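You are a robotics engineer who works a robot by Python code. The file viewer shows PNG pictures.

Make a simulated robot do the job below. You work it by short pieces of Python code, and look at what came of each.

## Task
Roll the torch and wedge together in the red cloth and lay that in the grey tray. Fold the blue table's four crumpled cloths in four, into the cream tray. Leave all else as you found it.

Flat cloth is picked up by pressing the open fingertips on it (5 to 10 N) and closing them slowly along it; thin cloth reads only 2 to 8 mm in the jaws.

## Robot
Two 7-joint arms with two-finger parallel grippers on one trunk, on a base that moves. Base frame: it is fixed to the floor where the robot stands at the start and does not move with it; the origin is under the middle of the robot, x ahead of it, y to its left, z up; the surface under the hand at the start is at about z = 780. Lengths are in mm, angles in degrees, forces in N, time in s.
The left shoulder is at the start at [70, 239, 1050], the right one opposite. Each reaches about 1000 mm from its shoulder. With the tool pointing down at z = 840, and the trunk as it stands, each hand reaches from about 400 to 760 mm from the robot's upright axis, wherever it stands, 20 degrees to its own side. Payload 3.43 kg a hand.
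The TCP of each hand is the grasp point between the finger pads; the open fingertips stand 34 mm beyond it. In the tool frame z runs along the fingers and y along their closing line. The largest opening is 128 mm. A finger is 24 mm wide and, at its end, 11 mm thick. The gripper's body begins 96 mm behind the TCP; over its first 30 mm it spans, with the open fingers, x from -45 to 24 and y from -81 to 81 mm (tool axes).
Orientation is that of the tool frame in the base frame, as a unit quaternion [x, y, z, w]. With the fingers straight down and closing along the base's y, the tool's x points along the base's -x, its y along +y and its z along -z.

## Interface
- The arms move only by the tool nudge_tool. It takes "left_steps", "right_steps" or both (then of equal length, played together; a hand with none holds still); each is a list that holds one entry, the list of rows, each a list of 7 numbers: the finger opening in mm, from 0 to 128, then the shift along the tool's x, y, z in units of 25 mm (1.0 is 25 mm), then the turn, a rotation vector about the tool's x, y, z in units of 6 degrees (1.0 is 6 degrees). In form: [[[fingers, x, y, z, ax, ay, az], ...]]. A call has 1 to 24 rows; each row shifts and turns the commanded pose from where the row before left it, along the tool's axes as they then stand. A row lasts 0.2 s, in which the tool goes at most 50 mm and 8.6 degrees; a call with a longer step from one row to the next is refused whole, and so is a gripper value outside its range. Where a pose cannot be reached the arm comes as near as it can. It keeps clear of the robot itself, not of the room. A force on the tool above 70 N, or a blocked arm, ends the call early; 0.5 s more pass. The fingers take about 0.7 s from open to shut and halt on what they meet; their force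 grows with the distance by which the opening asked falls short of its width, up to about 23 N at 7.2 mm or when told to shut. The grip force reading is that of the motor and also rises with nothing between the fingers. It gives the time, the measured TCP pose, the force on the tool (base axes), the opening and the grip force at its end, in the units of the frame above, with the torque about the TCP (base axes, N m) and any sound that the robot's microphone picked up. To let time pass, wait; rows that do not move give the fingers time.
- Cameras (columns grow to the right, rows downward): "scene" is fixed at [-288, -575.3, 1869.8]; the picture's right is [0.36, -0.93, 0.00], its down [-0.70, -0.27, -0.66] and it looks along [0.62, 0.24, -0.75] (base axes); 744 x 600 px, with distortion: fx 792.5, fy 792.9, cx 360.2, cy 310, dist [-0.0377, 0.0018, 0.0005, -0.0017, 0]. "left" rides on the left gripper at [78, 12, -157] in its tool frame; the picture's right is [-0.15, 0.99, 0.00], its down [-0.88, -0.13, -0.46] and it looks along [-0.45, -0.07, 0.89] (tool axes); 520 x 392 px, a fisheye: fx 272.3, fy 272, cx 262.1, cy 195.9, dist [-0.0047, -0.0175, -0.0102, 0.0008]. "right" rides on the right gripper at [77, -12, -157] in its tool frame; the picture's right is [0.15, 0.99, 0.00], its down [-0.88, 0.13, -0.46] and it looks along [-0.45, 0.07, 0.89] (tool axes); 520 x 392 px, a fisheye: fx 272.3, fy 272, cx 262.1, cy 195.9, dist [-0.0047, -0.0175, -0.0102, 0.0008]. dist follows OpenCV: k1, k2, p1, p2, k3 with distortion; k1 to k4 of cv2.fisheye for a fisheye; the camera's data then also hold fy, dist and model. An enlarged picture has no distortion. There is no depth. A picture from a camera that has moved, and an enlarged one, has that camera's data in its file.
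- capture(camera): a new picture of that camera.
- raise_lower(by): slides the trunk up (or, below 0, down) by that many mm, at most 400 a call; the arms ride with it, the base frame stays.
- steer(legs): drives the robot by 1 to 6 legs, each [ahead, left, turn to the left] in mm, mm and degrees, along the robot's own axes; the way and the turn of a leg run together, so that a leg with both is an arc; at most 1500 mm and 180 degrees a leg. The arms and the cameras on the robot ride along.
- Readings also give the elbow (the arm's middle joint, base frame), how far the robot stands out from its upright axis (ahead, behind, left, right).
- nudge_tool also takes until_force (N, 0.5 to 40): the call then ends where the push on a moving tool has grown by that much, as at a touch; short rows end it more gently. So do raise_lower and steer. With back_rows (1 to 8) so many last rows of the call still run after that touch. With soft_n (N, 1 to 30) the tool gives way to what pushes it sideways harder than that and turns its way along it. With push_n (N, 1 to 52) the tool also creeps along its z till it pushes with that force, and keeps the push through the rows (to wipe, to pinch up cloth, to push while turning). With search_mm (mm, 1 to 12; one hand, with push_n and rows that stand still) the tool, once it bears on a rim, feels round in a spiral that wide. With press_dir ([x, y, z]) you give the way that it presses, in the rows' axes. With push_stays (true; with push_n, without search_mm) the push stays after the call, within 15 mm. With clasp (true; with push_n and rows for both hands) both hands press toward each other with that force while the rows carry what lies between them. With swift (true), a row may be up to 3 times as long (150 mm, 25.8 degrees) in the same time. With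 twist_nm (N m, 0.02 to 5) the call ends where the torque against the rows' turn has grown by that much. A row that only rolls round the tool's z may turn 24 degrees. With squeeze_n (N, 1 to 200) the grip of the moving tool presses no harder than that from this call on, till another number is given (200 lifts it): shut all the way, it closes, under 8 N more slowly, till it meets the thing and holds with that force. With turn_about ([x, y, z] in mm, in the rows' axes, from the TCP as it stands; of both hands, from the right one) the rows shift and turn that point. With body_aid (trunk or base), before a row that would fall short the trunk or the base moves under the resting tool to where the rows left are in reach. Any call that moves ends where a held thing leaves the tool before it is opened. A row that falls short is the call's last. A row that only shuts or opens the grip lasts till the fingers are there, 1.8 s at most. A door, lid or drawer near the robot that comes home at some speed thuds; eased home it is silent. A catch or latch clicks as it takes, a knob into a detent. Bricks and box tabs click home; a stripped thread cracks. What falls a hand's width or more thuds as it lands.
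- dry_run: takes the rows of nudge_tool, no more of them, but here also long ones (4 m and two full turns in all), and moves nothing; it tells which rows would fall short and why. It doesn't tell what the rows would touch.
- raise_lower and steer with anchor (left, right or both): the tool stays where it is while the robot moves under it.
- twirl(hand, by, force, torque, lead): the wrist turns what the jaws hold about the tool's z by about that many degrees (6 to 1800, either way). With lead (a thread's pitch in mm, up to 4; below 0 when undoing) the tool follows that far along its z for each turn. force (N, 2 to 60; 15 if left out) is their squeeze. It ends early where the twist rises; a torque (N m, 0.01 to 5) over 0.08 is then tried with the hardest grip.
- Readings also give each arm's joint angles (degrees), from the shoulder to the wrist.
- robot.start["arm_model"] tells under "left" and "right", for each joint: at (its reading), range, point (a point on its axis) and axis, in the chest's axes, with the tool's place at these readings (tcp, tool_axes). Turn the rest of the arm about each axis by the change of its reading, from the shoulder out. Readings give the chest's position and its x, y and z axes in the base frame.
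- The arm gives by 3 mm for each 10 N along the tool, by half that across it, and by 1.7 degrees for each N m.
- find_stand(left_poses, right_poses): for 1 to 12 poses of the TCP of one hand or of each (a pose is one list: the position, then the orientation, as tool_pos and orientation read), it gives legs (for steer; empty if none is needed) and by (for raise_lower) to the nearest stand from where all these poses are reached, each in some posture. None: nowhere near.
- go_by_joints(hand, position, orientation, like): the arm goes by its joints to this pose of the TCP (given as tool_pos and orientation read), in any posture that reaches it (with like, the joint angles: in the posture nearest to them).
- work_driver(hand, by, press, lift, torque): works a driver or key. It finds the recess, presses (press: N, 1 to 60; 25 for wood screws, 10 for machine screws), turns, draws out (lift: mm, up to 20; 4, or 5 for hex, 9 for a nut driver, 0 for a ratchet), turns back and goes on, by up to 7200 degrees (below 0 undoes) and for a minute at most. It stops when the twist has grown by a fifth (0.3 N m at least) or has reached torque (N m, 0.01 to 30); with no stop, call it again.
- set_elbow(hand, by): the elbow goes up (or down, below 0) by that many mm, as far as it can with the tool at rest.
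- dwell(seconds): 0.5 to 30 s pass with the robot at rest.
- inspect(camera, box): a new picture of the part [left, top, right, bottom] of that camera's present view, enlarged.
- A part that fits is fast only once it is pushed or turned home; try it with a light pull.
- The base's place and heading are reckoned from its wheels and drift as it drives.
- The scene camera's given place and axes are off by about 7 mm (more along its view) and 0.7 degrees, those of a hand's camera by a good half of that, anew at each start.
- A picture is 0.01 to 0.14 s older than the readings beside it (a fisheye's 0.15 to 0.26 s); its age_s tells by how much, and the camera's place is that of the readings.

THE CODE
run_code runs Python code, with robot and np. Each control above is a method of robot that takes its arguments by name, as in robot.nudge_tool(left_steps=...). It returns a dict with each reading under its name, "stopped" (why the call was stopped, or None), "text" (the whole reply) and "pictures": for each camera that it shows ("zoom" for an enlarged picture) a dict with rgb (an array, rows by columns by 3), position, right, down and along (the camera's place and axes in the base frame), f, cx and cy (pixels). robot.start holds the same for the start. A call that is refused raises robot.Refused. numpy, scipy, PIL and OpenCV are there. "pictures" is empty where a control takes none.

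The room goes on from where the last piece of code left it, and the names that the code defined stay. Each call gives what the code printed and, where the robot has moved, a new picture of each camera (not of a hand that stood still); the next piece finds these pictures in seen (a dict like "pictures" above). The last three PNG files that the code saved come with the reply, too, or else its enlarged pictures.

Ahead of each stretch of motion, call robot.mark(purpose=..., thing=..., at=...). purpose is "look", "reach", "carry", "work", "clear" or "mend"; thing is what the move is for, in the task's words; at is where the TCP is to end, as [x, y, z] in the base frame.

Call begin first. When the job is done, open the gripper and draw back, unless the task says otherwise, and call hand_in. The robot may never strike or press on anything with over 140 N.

Request:
begin()

```text
The code runs in /workdir/runs/start0.
t: 0.0
left_tool_pos: [656.0, -41.4, 943.4]
left_orientation: [-0.001, 1.0, 0.001, -0.001]
left_force: [0.0, 0.0, 0.0]
left_moment: [0.0, 0.0, 0.0]
left_width: 128.0
left_grasp_force: 0.1
left_joint angles: [101.4, 6.3, -87.7, 72.2, 99.7, -96.7, 66.8]
left_elbow: [491.0, 254.0, 1136.0]
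right_tool_pos: [378.9, -494.3, 974.6]
right_orientation: [0.0, 1.0, 0.001, -0.001]
right_force: [0.0, 0.0, 0.0]
right_moment: [0.0, 0.0, 0.0]
right_width: 128.0
right_grasp_force: 0.0
right_joint angles: [10.0, 103.7, 7.8, 123.3, -68.8, 97.1, -145.7]
right_elbow: [84.0, -655.0, 1160.0]
trunk travel left (down, up): [-530.0, 410.0]
robot x, y, heading: [0.2, 1.8, -0.1]
stands out: [710.0, 300.0, 320.0, 740.0]
chest position: [3.6, -2.2, 1049.7]
chest axes: [[1.0, 0.0001, -0.0035], [-0.0001, 1.0, 0.0021], [0.0035, -0.0021, 1.0]]
at 0 s; pictures: scene, right, left
```

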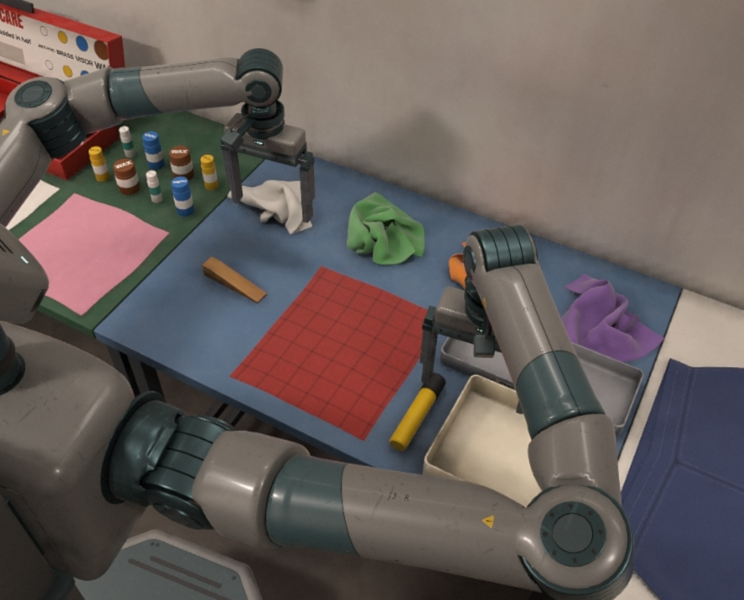

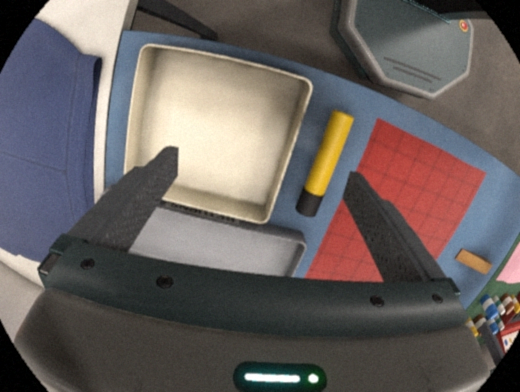

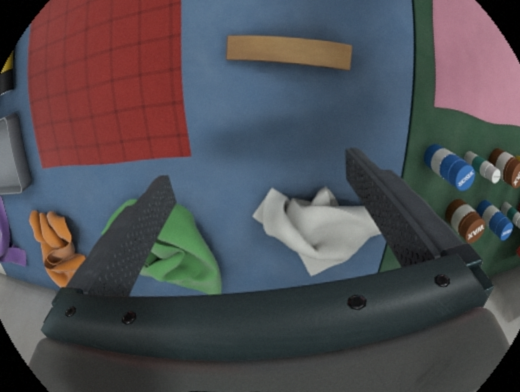

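```python
import numpy as np, cv2, time
from PIL import Image
print(robot.start.keys())
for k,v in robot.start['pictures'].items():
    print(k,{a:(b if a!='rgb' else b.shape) for a,b in v.items()})
print(robot.start['arm_model'])
r=robot.inspect(camera='scene',box=[180,130,460,355])
print(r['text'])
print({a:(b if a!='rgb' else b.shape) for a,b in r['pictures']['zoom'].items()})
r2=robot.inspect(camera='scene',box=[400,230,700,470])
r3=robot.inspect(camera='scene',box=[180,240,480,480])
```

```text
dict_keys(['stopped', 'text', 't', 'left_tool_pos', 'left_orientation', 'left_force', 'left_moment', 'left_width', 'left_grasp_force', 'left_joint angles', 'left_elbow', 'right_tool_pos', 'right_orientation', 'right_force', 'right_moment', 'right_width', 'right_grasp_force', 'right_joint angles', 'right_elbow', 'trunk travel left (down, up)', 'robot x, y, heading', 'stands out', 'chest position', 'chest axes', 'pictures', 'arm_model'])
scene {'position': array([-288. , -575.3, 1869.8]), 'right': array([ 0.3621, -0.9321,  0.    ]), 'down': array([-0.7   , -0.2719, -0.6603]), 'along': array([ 0.6155,  0.2391, -0.751 ]), 'f': 792.5, 'cx': 360.2, 'cy': 310.0, 'fy': 792.9, 'dist': array([-0.0377,  0.0018,  0.0005, -0.0017,  0.    ]), 'model': 'radial', 'age_s': 0.038, 'rgb': (600, 744, 3)}
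right {'position': array([ 301.2, -506.2, 1131.7]), 'right': array([-0.1495,  0.9888,  0.0011]), 'down': array([0.8813, 0.1328, 0.4537]), 'along': array([ 0.4483,  0.0687, -0.8912]), 'f': 272.3, 'cx': 262.1, 'cy': 195.9, 'fy': 272.0, 'dist': array([-0.0047, -0.0175, -0.0102,  0.0008]), 'model': 'fisheye', 'age_s': 0.224, 'rgb': (392, 520, 3)}
left {'position': array([ 579.5,  -30.6, 1100.3]), 'right': array([1.426e-01, 9.897e-01, 3.000e-04]), 'down': array([ 0.8813, -0.1271,  0.4549]), 'along': array([ 0.4504, -0.0647, -0.8905]), 'f': 272.3, 'cx': 262.1, 'cy': 195.9, 'fy': 272.0, 'dist': array([-0.0047, -0.0175, -0.0102,  0.0008]), 'model': 'fisheye', 'age_s': 0.189, 'rgb': (392, 520, 3)}
{'left': {'at': [101.44, 6.34, -87.65, 72.2, 99.67, -96.75, 66.75], 'range': [[-66.0, 170.0], [-23.0, 147.0], [-147.0, 147.0], [2.0, 144.0], [-164.0, 164.0], [-115.0, 115.0], [-172.0, 172.0]], 'point': [[66.4, 165.5, 0.2], [66.4, 241.6, 0.1], [191.5, 255.9, 25.8], [486.7, 256.7, 88.0], [558.2, 171.8, 106.7], [648.0, -36.8, 134.8], [648.4, -37.0, 79.8]], 'axis': [[0.0, -1.0, 0.0021], [-0.2017, 0.002, 0.9795], [-0.9735, -0.1108, -0.2002], [0.2059, -0.0427, -0.9776], [-0.3925, 0.9116, -0.1225], [-0.9183, -0.396, -0.0043], [-0.006, 0.0029, 1.0]], 'slides': [False, False, False, False, False, False, False], 'tcp': [649.4, -37.5, -101.2], 'tool_axes': [[-1.0, -0.0014, -0.006], [-0.0014, 1.0, -0.0029], [0.006, -0.0029, -1.0]]}, 'right': {'at': [9.96, 103.66, 7.84, 123.26, -68.77, 97.14, -145.69], 'range': [[-66.0, 170.0], [-23.0, 147.0], [-147.0, 147.0], [2.0, 144.0], [-164.0, 164.0], [-115.0, 115.0], [-172.0, 172.0]], 'point': [[66.4, -161.1, 0.9], [66.4, -237.3, 1.1], [61.0, -362.1, 31.2], [79.6, -652.2, 111.5], [183.7, -617.8, 137.0], [371.1, -489.6, 165.9], [371.3, -489.8, 110.9]], 'axis':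 [[0.0, -1.0, 0.0021], [-0.9843, -0.0004, -0.1763], [-0.0416, -0.9712, 0.2345], [-0.3039, 0.2359, 0.923], [0.8187, 0.5601, 0.1264], [-0.5642, 0.8256, -0.0045], [0.0043, -0.0025, -1.0]], 'slides': [False, False, False, False, False, False, False], 'tcp': [372.1, -490.2, -70.1], 'tool_axes': [[-1.0, -0.0007, -0.0043], [-0.0007, 1.0, -0.0025], [0.0043, -0.0025, -1.0]]}}
2.65 times; it has an f, cx and cy of its own
{'position': array([-288. , -575.3, 1869.8]), 'right': array([ 0.3621, -0.9321,  0.    ]), 'down': array([-0.7   , -0.2719, -0.6603]), 'along': array([ 0.6155,  0.2391, -0.751 ]), 'f': 2098.9, 'cx': 478.4, 'cy': 480.9, 'age_s': 0.038, 'rgb': (603, 744, 3)}
at 0 s; pictures: 002_zoom.png, 003_zoom.png, 004_zoom.png
```

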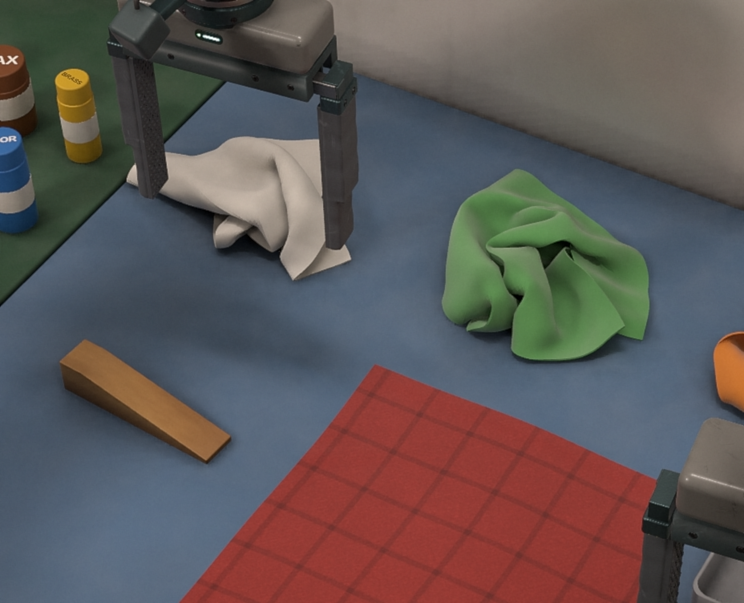

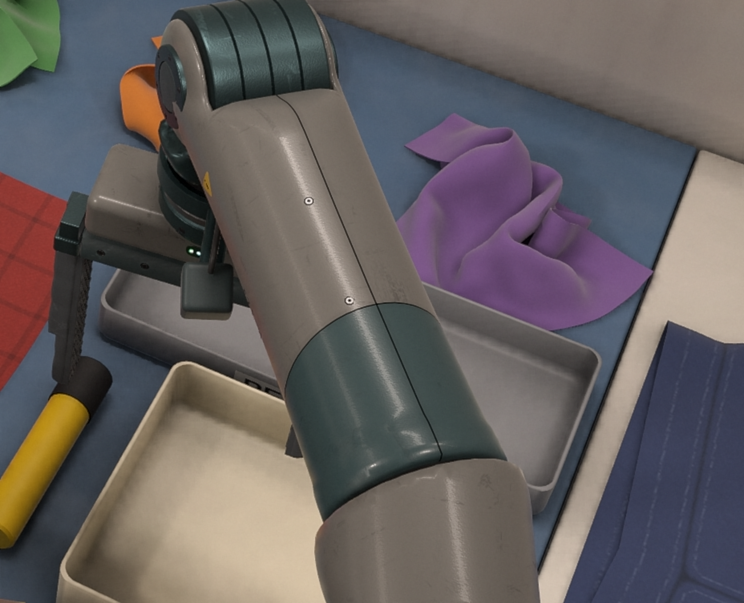

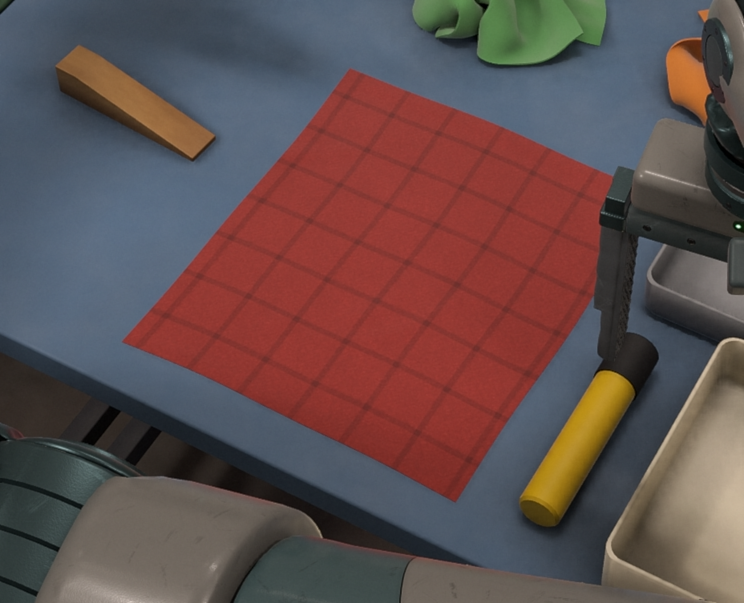

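```python
from scipy.spatial.transform import Rotation as Rot, Slerp
def camR(c): return np.array([c['right'],c['down'],c['along']])
def proj(c,P):
    P=np.asarray(P,float); sh=P.shape[:-1]
    q=(P.reshape(-1,3)-c['position'])@camR(c).T
    f=c['f']; fy=c.get('fy',f); m=c.get('model')
    if m=='fisheye':
        r=np.hypot(q[:,0],q[:,1]); th=np.arctan2(r,q[:,2]); k=c['dist']
        thd=th*(1+k[0]*th**2+k[1]*th**4+k[2]*th**6+k[3]*th**8)
        s=thd/np.maximum(r,1e-9); x=q[:,0]*s; y=q[:,1]*s
        bad=th>1.35
    else:
        x=q[:,0]/q[:,2]; y=q[:,1]/q[:,2]; bad=q[:,2]<=0
        if m=='radial':
            k1,k2,p1,p2,k3=c['dist']; r2=x*x+y*y; d=1+k1*r2+k2*r2**2+k3*r2**3
            x,y=x*d+2*p1*x*y+p2*(r2+2*x*x), y*d+p1*(r2+2*y*y)+2*p2*x*y
    uv=np.stack([f*x+c['cx'],fy*y+c['cy']],-1); uv[bad]=-1000
    return uv.reshape(sh+(2,))
def ray(c,uv):
    uv=np.asarray(uv,float).reshape(-1,1,2)
    K=np.array([[c['f'],0,c['cx']],[0,c.get('fy',c['f']),c['cy']],[0,0,1]])
    m=c.get('model')
    if m=='fisheye': xy=cv2.fisheye.undistortPoints(uv,K,np.array(c['dist'],float))
    elif m=='radial': xy=cv2.undistortPoints(uv,K,np.array(c['dist'],float))
    else: xy=cv2.undistortPoints(uv,K,None)
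    xy=xy.reshape(-1,2); d=np.c_[xy,np.ones(len(xy))]@camR(c)
    return d/np.linalg.norm(d,axis=1,keepdims=True)
def unproj(c,uv,z=780):
    d=ray(c,uv); t=(z-c['position'][2])/d[:,2]
    return (c['position']+d*t[:,None]).squeeze()
def tri(obs):
    A=np.zeros((3,3)); b=np.zeros(3)
    for c,uv in obs:
        d=ray(c,uv)[0]; M=np.eye(3)-np.outer(d,d); A+=M; b+=M@c['position']
    p=np.linalg.solve(A,b)
    return p,[round(float(np.linalg.norm(np.cross(p-c['position'],ray(c,uv)[0]))),1) for c,uv in obs]
def ortho(c,x0,x1,y0,y1,z=780,s=1.0,grid=50,name=None):
    # picture: up = +x, left = +y
    xs=np.arange(x1,x0,-1/s); ys=np.arange(y1,y0,-1/s)
    X,Y=np.meshgrid(xs,ys,indexing='ij')
    uv=proj(c,np.stack([X,Y,np.full_like(X,z)],-1)).astype(np.float32)
    im=cv2.remap(np.ascontiguousarray(c['rgb']),uv[...,0],uv[...,1],cv2.INTER_CUBIC)
    if grid:
        ov=im.copy()
        for x in np.arange(np.ceil(x0/grid)*grid,x1,grid):
            r=int(round((x1-x)*s)); cv2.line(ov,(0,r),(im.shape[1],r),(255,255,255),1)
        for y in np.arange(np.ceil(y0/grid)*grid,y1,grid):
            r=int(round((y1-y)*s)); cv2.line(ov,(r,0),(r,im.shape[0]),(255,255,255),1)
        im=cv2.addWeighted(ov,0.22,im,0.78,0)
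        for x in np.arange(np.ceil(x0/grid)*grid,x1,grid):
            r=int(round((x1-x)*s)); cv2.putText(im,str(int(x)),(1,r+4),0,0.38,(255,255,0),1,cv2.LINE_AA)
        for y in np.arange(np.ceil(y0/grid)*grid,y1,grid):
            r=int(round((y1-y)*s)); cv2.putText(im,str(int(y)),(r-14,11),0,0.38,(255,255,0),1,cv2.LINE_AA)
    if name: Image.fromarray(im).save(name)
    return im
S0=robot.start['pictures']
ortho(S0['scene'],200,1000,-900,300,name='o1.png')
ortho(S0['left'],200,1000,-900,300,name='o2.png')
ortho(S0['right'],200,1000,-900,300,name='o3.png')
```

```text
at 0 s; pictures: o1.png, o2.png, o3.png
```

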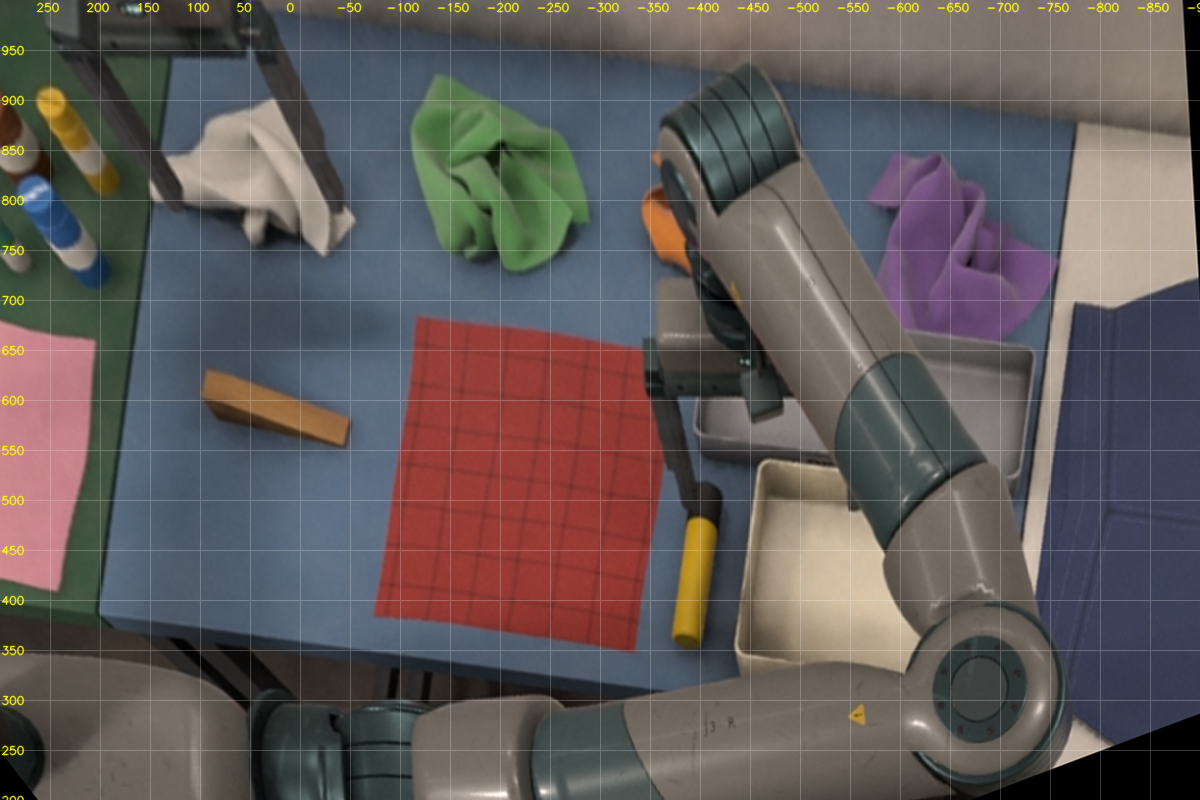

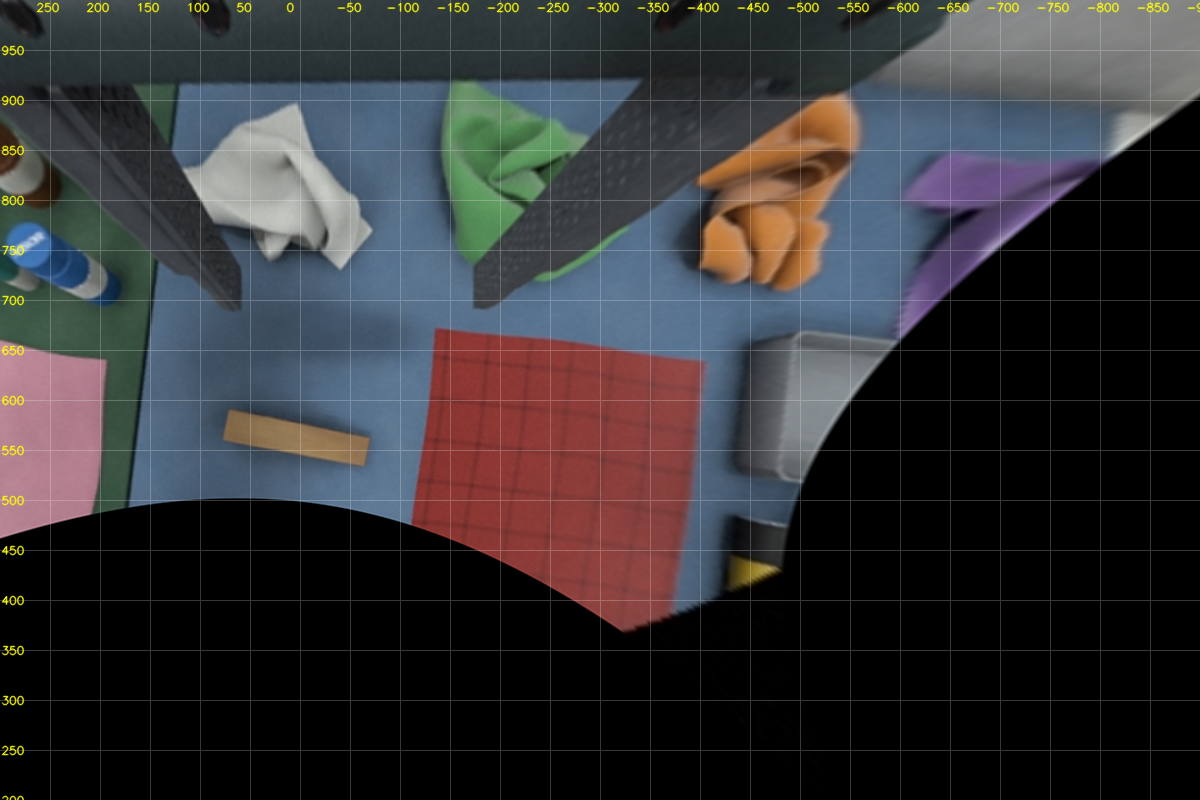

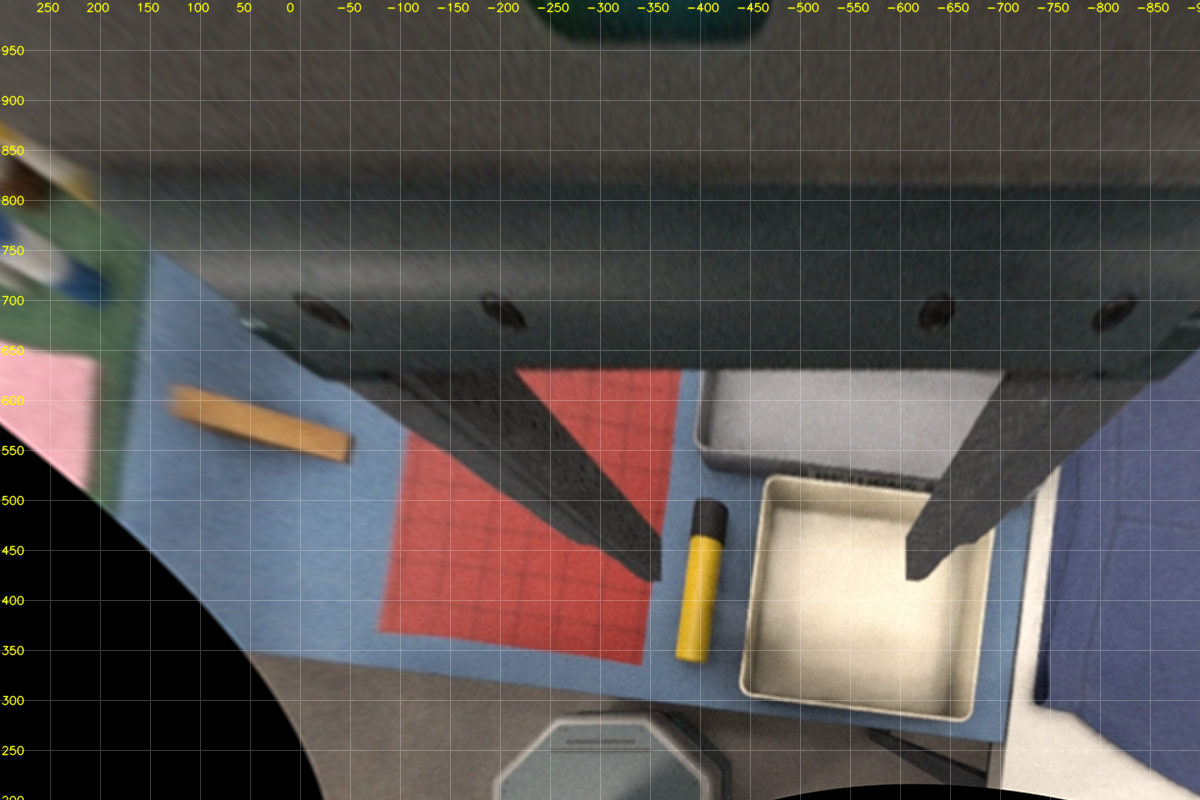

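```python
def zoom(cam,box):
    return robot.inspect(camera=cam,box=[int(round(b)) for b in box])['pictures']['zoom']
def save(c,name,scale=1):
    im=c['rgb'] if isinstance(c,dict) else c
    if scale!=1: im=cv2.resize(im,None,fx=scale,fy=scale,interpolation=cv2.INTER_CUBIC)
    Image.fromarray(im).save(name)
ZL1=zoom('left',[20,0,220,180]); ZL2=zoom('left',[200,0,440,180]); ZR1=zoom('right',[290,90,510,290])
for z in (ZL1,ZL2,ZR1): print({a:(b if a!='rgb' else b.shape) for a,b in z.items()})
```

```text
{'position': array([ 579.5,  -30.6, 1100.3]), 'right': array([1.426e-01, 9.897e-01, 3.000e-04]), 'down': array([ 0.8813, -0.1271,  0.4549]), 'along': array([ 0.4504, -0.0647, -0.8905]), 'f': 249.3, 'cx': 534.5, 'cy': 534.5, 'age_s': 0.189, 'rgb': (520, 520, 3)}
{'position': array([ 579.5,  -30.6, 1100.3]), 'right': array([1.426e-01, 9.897e-01, 3.000e-04]), 'down': array([ 0.8813, -0.1271,  0.4549]), 'along': array([ 0.4504, -0.0647, -0.8905]), 'f': 386.2, 'cx': 111.3, 'cy': 496.4, 'age_s': 0.189, 'rgb': (520, 520, 3)}
{'position': array([ 301.2, -506.2, 1131.7]), 'right': array([-0.1495,  0.9888,  0.0011]), 'down': array([0.8813, 0.1328, 0.4537]), 'along': array([ 0.4483,  0.0687, -0.8912]), 'f': 367.3, 'cx': -37.9, 'cy': 276.0, 'age_s': 0.224, 'rgb': (520, 520, 3)}
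at 0 s; pictures: 005_zoom.png, 006_zoom.png, 007_zoom.png
```

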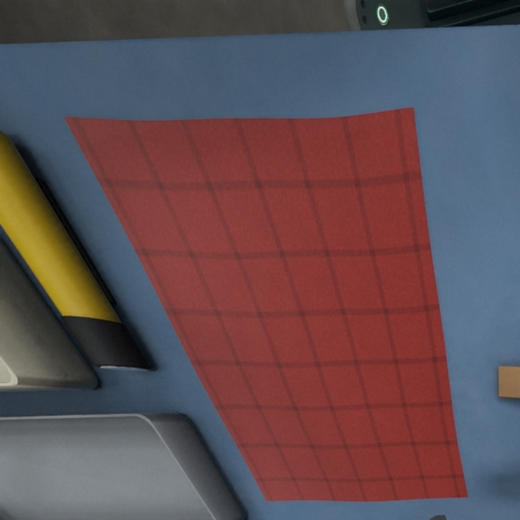

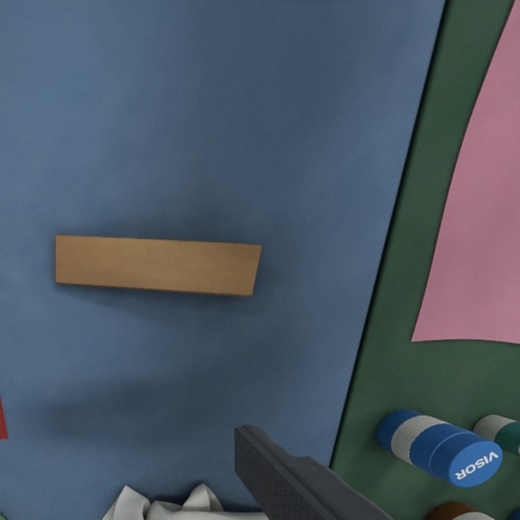

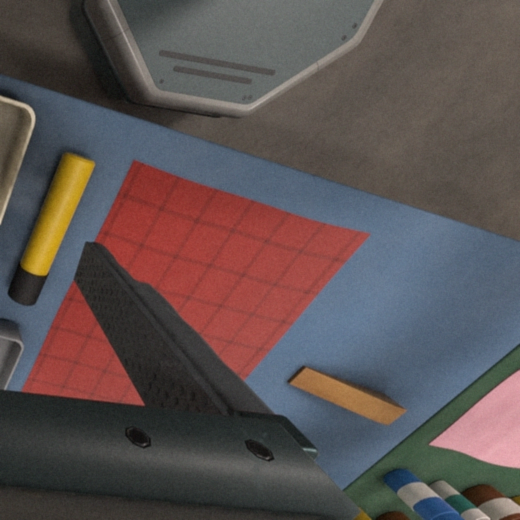

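```python
from scipy.optimize import least_squares
ZS1=r['pictures']['zoom']; ZS2=r2['pictures']['zoom']; ZS3=r3['pictures']['zoom']
CAL={'scene':np.zeros(6),'left':np.zeros(6),'right':np.zeros(6)}
def fix(c,cam,cal=None):
    p=(CAL if cal is None else cal)[cam]; R=camR(c)
    R2=Rot.from_rotvec(np.radians(p[:3])).as_matrix()@R
    d=dict(c); d['right'],d['down'],d['along']=R2; d['position']=c['position']+p[3:]@R
    return d
pts={
'nr':[('scene',ZS3,(457,501)),('left',ZL1,(66,117)),('right',ZR1,(134,161))],
'nl':[('scene',ZS3,(123,342)),('left',ZL1,(414,108)),('right',ZR1,(370,234))],
'fl':[('scene',ZS3,(350,69)),('left',ZL1,(467,496))],
'wtn':[('scene',ZS3,(193,160)),('left',ZL2,(56,236)),('right',ZR1,(305,367))],
'wtf':[('scene',ZS3,(215,138)),('left',ZL2,(56,283)),('right',ZR1,(289,381))],
'wkn':[('scene',ZS3,(56,66)),('left',ZL2,(261,245)),('right',ZR1,(406,410))],
'wkf':[('scene',ZS3,(79,45)),('left',ZL2,(252,296)),('right',ZR1,(391,424))],
'pink':[('scene',S0['scene'],(168,232)),('left',ZL2,(412,341)),('right',ZR1,(430,445))],
}
for k,o in pts.items(): print(k,*[np.round(x,1) for x in tri([(c,uv) for _,c,uv in o])])
# finger tips in the pictures
def pose(rd,h): return np.array(rd[h+'_tool_pos'],float),Rot.from_quat(rd[h+'_orientation'])
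def drawtips(c,rd,hs=('left','right'),im=None):
    im=c['rgb'].copy() if im is None else im
    for h in hs:
        p,R=pose(rd,h); w=rd[h+'_width']/2
        for s in (1,-1):
            q=np.array([[12,s*w,34],[-12,s*w,34],[-12,s*(w+11),34],[12,s*(w+11),34]])
            uv=proj(c,p+R.apply(q)); cv2.polylines(im,[np.int32(uv*16)],True,(255,0,255),1,cv2.LINE_AA,4)
    return im
ZS4=zoom('scene',[215,150,335,250]); ZL3=zoom('left',[130,110,400,260]); ZR2=zoom('right',[130,110,400,260])
save(drawtips(ZS4,robot.start),'a.png'); save(drawtips(ZL3,robot.start,['left']),'b.png',2); save(drawtips(ZR2,robot.start,['right']),'c.png',2)
```

```text
nr [ 338.  -343.8  795.4] [4.8 3.9 4.2]
nl [370.7 -87.7 793.8] [6.2 3.3 5.1]
fl [ 664.4 -127.2  801.7] [1. 1.]
wtn [535.7 -58.4 795.6] [5.4 3.6 5.6]
wtf [561.4 -63.6 794.6] [5.8 4.5 7. ]
wkn [562.9  67.3 819.2] [6.7 2.6 5.9]
wkf [588.4  62.7 819.7] [6.4 3.8 7.5]
pink [638.7 190.4 793.6] [7.7 3.8 5.9]
at 0 s; pictures: a.png, b.png, c.png
```

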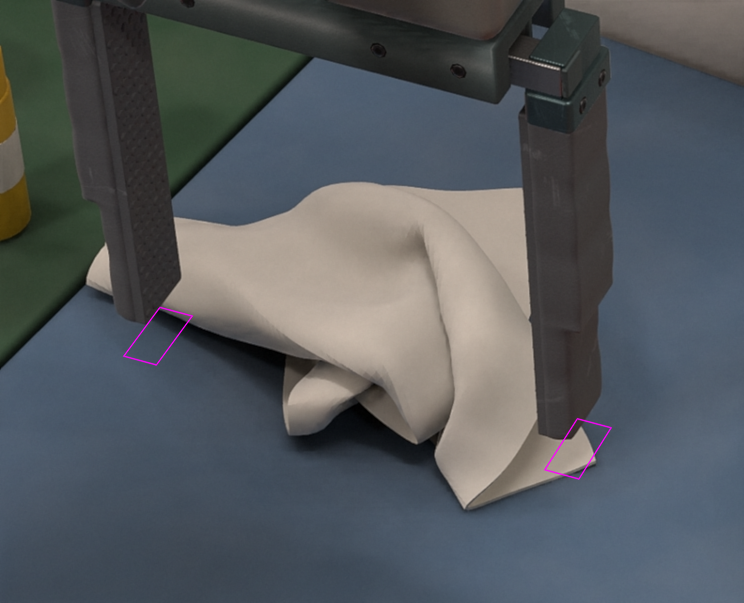

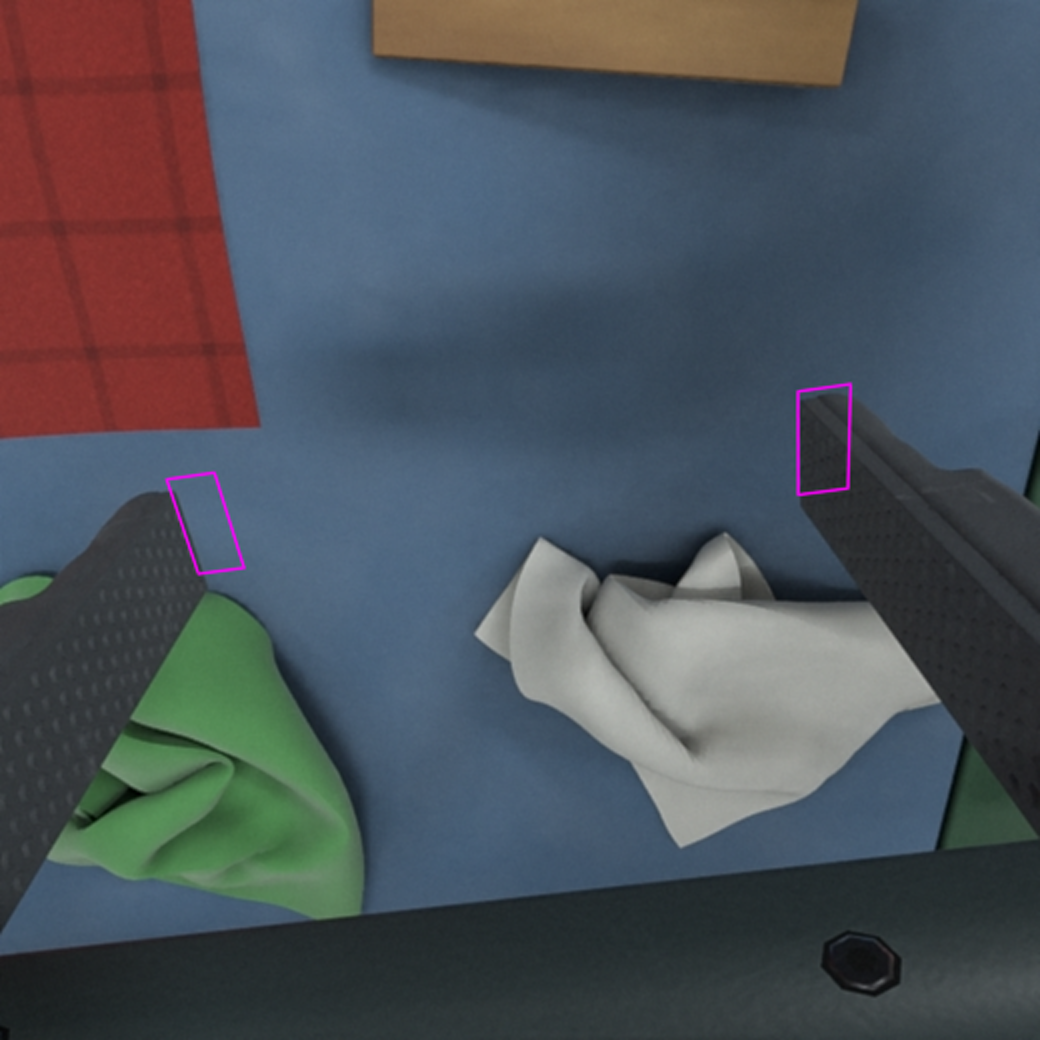

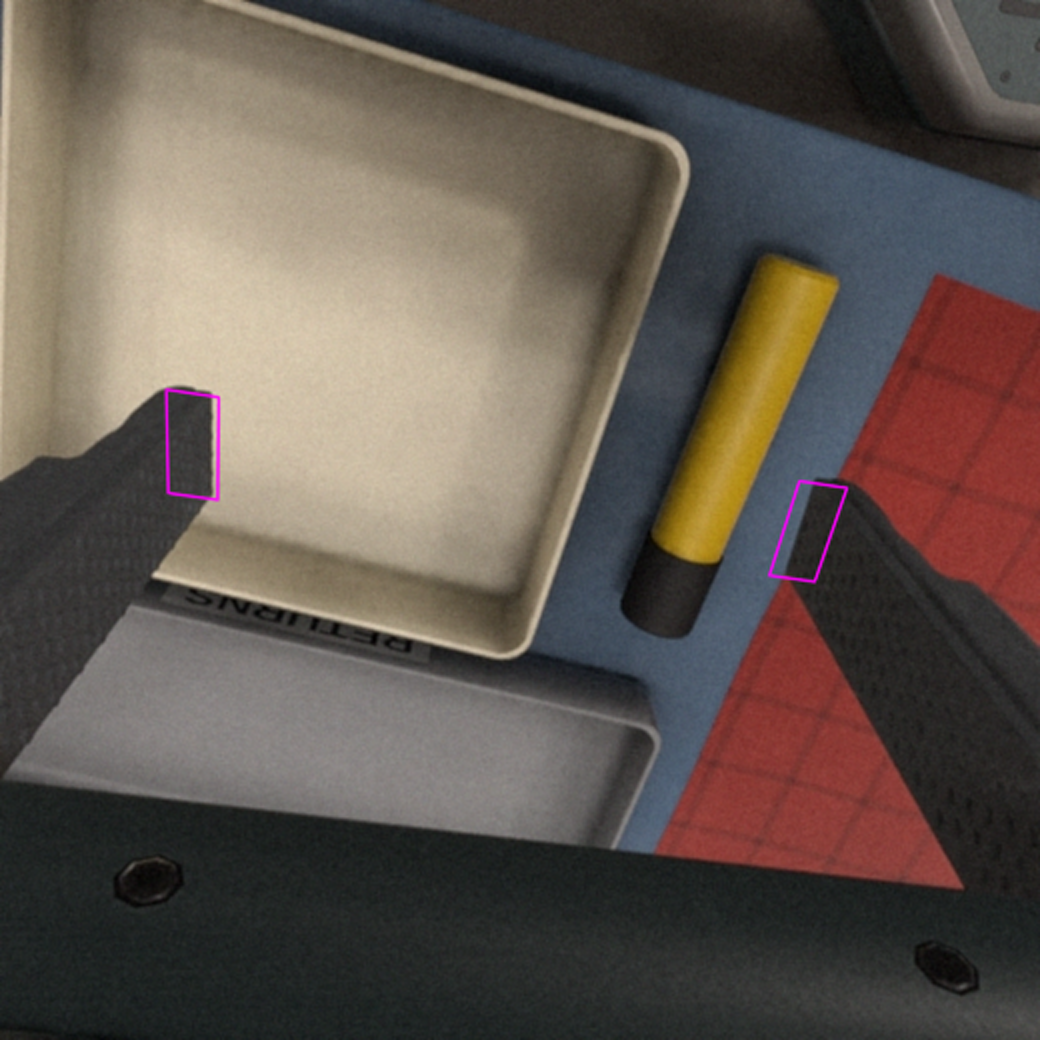

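```python
pL,RL=pose(robot.start,'left'); pR,RR=pose(robot.start,'right')
known=[('left',ZL3,np.array(uv)/2,pL+RL.apply(q),1.0) for uv,q in [((799,398),(12,64,34)),((801,503),(-12,64,34)),((166,492),(12,-64,34)),((207,590),(-12,-64,34))]]
known+=[('right',ZR2,np.array(uv)/2,pR+RR.apply(q),1.0) for uv,q in [((212,393),(12,-64,34)),((212,500),(-12,-64,34)),((815,481),(12,64,34)),((788,580),(-12,64,34))]]
known+=[('scene',ZS4,np.array(uv),pL+RL.apply(q),1.5) for uv,q in [((145,322),(12,64,34)),((181,277),(-12,64,34)),((540,434),(12,-64,34))]]
flat={'nr':1,'nl':1,'fl':1,'pink':1}
def bundle(zprior=(785,15)):
    names=list(pts); P0=np.array([tri([(c,uv) for _,c,uv in pts[k]])[0] for k in names])
    def res(x):
        cal={'scene':x[0:6],'left':x[6:12],'right':x[12:18]}; zt=x[18]; P=x[19:].reshape(-1,3); out=[]
        out+=list(x[0:3]/0.45)+list(x[3:6]/np.array([5,5,8]))
        for a in (6,12): out+=list(x[a:a+3]/0.3)+list(x[a+3:a+6]/3)
        out.append((zt-zprior[0])/zprior[1])
        def e(cam,c,uv,p,s):
            cc=fix(c,cam,cal); d=ray(cc,uv)[0]; v=p-cc['position']; return list((v-d*(v@d))/s)
        for k,p in zip(names,P):
            for cam,c,uv in pts[k]: out+=e(cam,c,uv,p,1.3)
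            if k in flat: out.append((p[2]-zt-flat[k])/0.7)
        for cam,c,uv,p,s in known: out+=e(cam,c,uv,p,s)
        return np.array(out)
    s=least_squares(res,np.r_[np.zeros(18),790,P0.ravel()])
    x=s.x; CAL.update({'scene':x[0:6],'left':x[6:12],'right':x[12:18]})
    print({k:np.round(v,2) for k,v in CAL.items()},'zt',x[18],'cost',s.cost)
    return x[18],dict(zip(names,x[19:].reshape(-1,3)))
ZT,PP=bundle()
for k,v in PP.items(): print(k,v.round(1))
ortho(fix(S0['scene'],'scene'),200,1000,-900,300,z=ZT,name='o1.png')
ortho(fix(S0['left'],'left'),200,1000,-900,300,z=ZT,name='o2.png')
ortho(fix(S0['right'],'right'),200,1000,-900,300,z=ZT,name='o3.png')
```

```text
{'scene': array([ 0.38, -0.11,  0.33,  0.28,  0.99,  1.23]), 'left': array([-0.15, -0.13, -0.35,  3.62, -3.67, 11.62]), 'right': array([ 0.05,  0.28, -0.27, -0.55, -0.76,  6.56])} zt 778.8303907467177 cost 23.787196672368466
nr [ 339.3 -343.2  779.8]
nl [373.  -85.1 779.8]
fl [ 669.2 -126.5  779.8]
wtn [539.2 -56.4 781.5]
wtf [565.  -61.8 780.3]
wkn [566.4  69.3 806.2]
wkf [592.1  64.6 806.6]
pink [642.9 192.8 780. ]
at 0 s; pictures: o1.png, o2.png, o3.png
```

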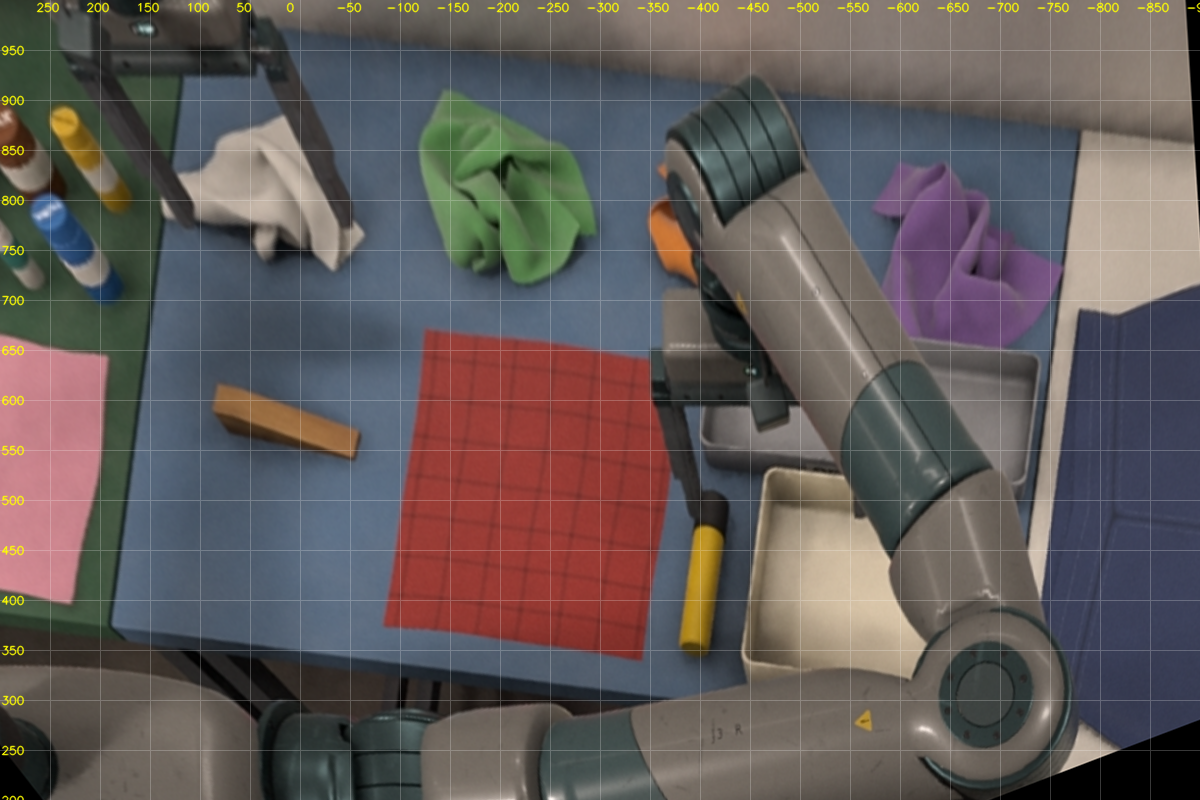

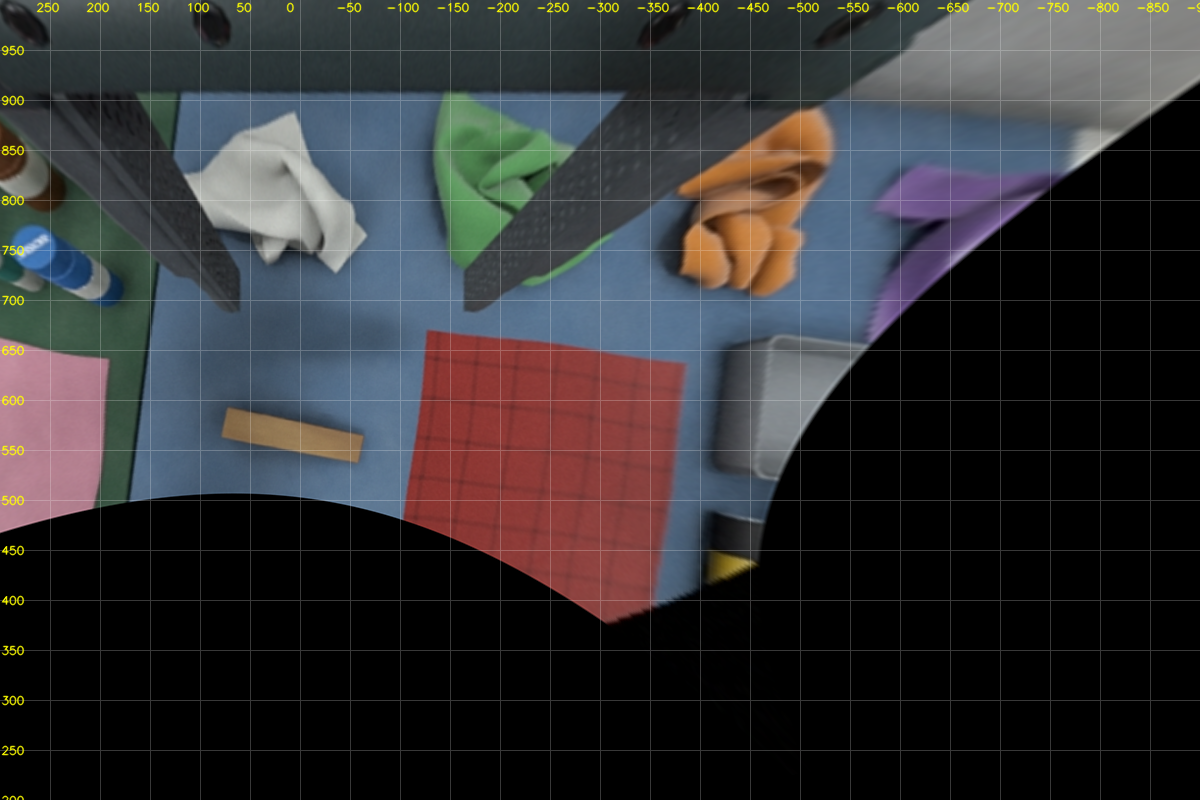

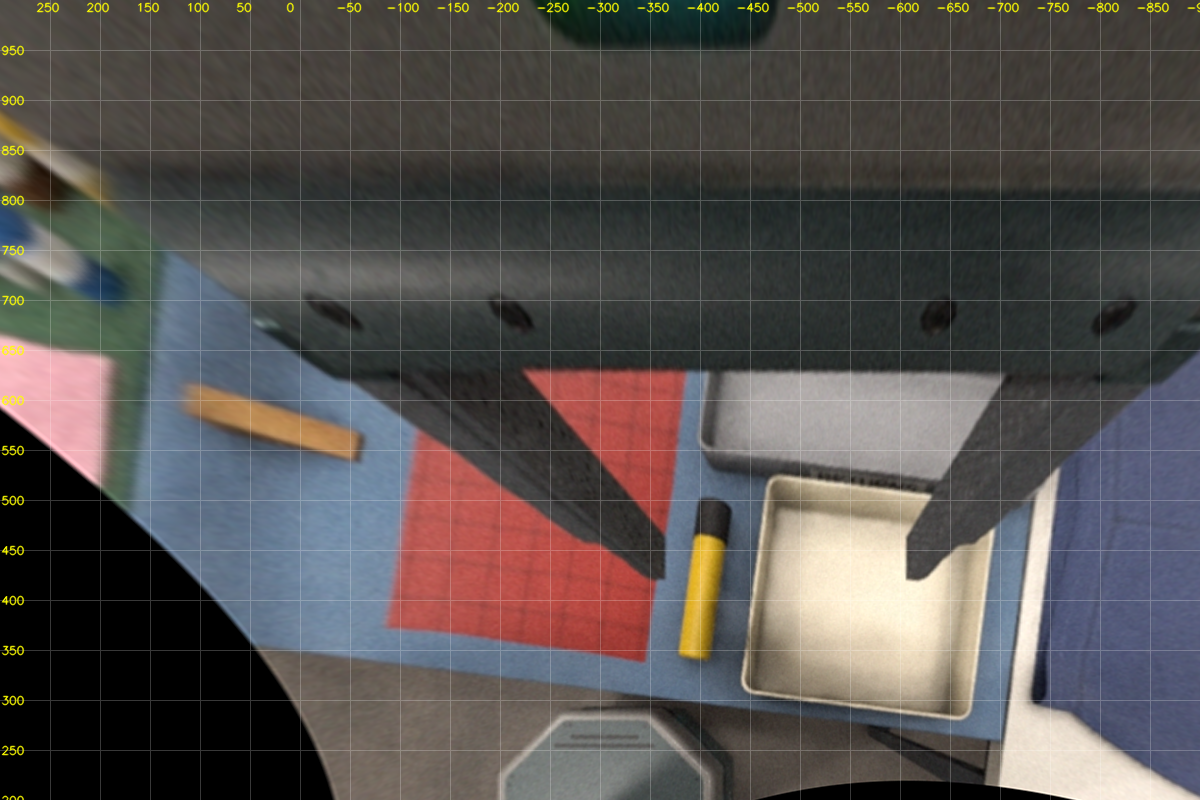

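```python
cs2=fix(ZS2,'scene'); cs3=fix(ZS3,'scene'); cr2=fix(ZR2,'right'); cl1=fix(ZL1,'left')
def T(obs): 
    p,e=tri(obs); return p.round(1),e
print('cream near-left',T([(cs2,(62,574)),(cr2,(681/2,146/2))]))
print('cream far-left',T([(cs2,(181,364)),(cr2,(520/2,653/2))]))
print('grey near-left',T([(cs2,(102,305)),(cr2,(655/2,733/2))]))
print('torch tail',T([(cs3,(541,513)),(cr2,(798/2,266/2))]))
print('torch neck top',T([(cs3,(618,374)),(cr2,(686/2,558/2))]))
print('torch ends z794',unproj(cr2,[(798/2,266/2),(655/2,618/2),(757/2,262/2),(838/2,283/2),(624/2,600/2),(692/2,622/2),(652/2,538/2),(724/2,556/2)],794).round(1))
a=ortho(fix(S0['scene'],'scene'),250,720,-780,-330,z=835,s=1.5); b=ortho(fix(S0['right'],'right'),250,720,-780,-330,z=835,s=1.5)
save(np.hstack([a,b]),'a.png')
a=ortho(fix(S0['scene'],'scene'),250,720,-780,-330,z=812,s=1.5); b=ortho(fix(S0['right'],'right'),250,720,-780,-330,z=812,s=1.5);c=ortho(fix(S0['left'],'left'),250,720,-600,-330,z=812,s=1.5)
save(np.hstack([a,b,c]),'b.png')
z=zoom('right',[60,0,460,140]); save(z,'c.png',2)
```

```text
cream near-left (array([ 309.6, -452.8,  831.1]), [1.5, 1.5])
cream far-left (array([ 489.9, -474.5,  829.1]), [0.1, 0.1])
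grey near-left (array([ 541.3, -406.2,  799. ]), [0.1, 0.1])
torch tail (array([ 341.3, -399.3,  796. ]), [0.3, 0.3])
torch neck top (array([ 452.8, -413.6,  806.4]), [1.3, 1.3])
torch ends z794 [[ 341.4 -398.9  794. ]
 [ 486.9 -417.5  794. ]
 [ 342.2 -413.4  794. ]
 [ 345.  -383.4  794. ]
 [ 480.3 -432.   794. ]
 [ 486.6 -401.8  794. ]
 [ 451.  -426.6  794. ]
 [ 454.6 -396.3  794. ]]
at 0 s; pictures: a.png, b.png, c.png
```

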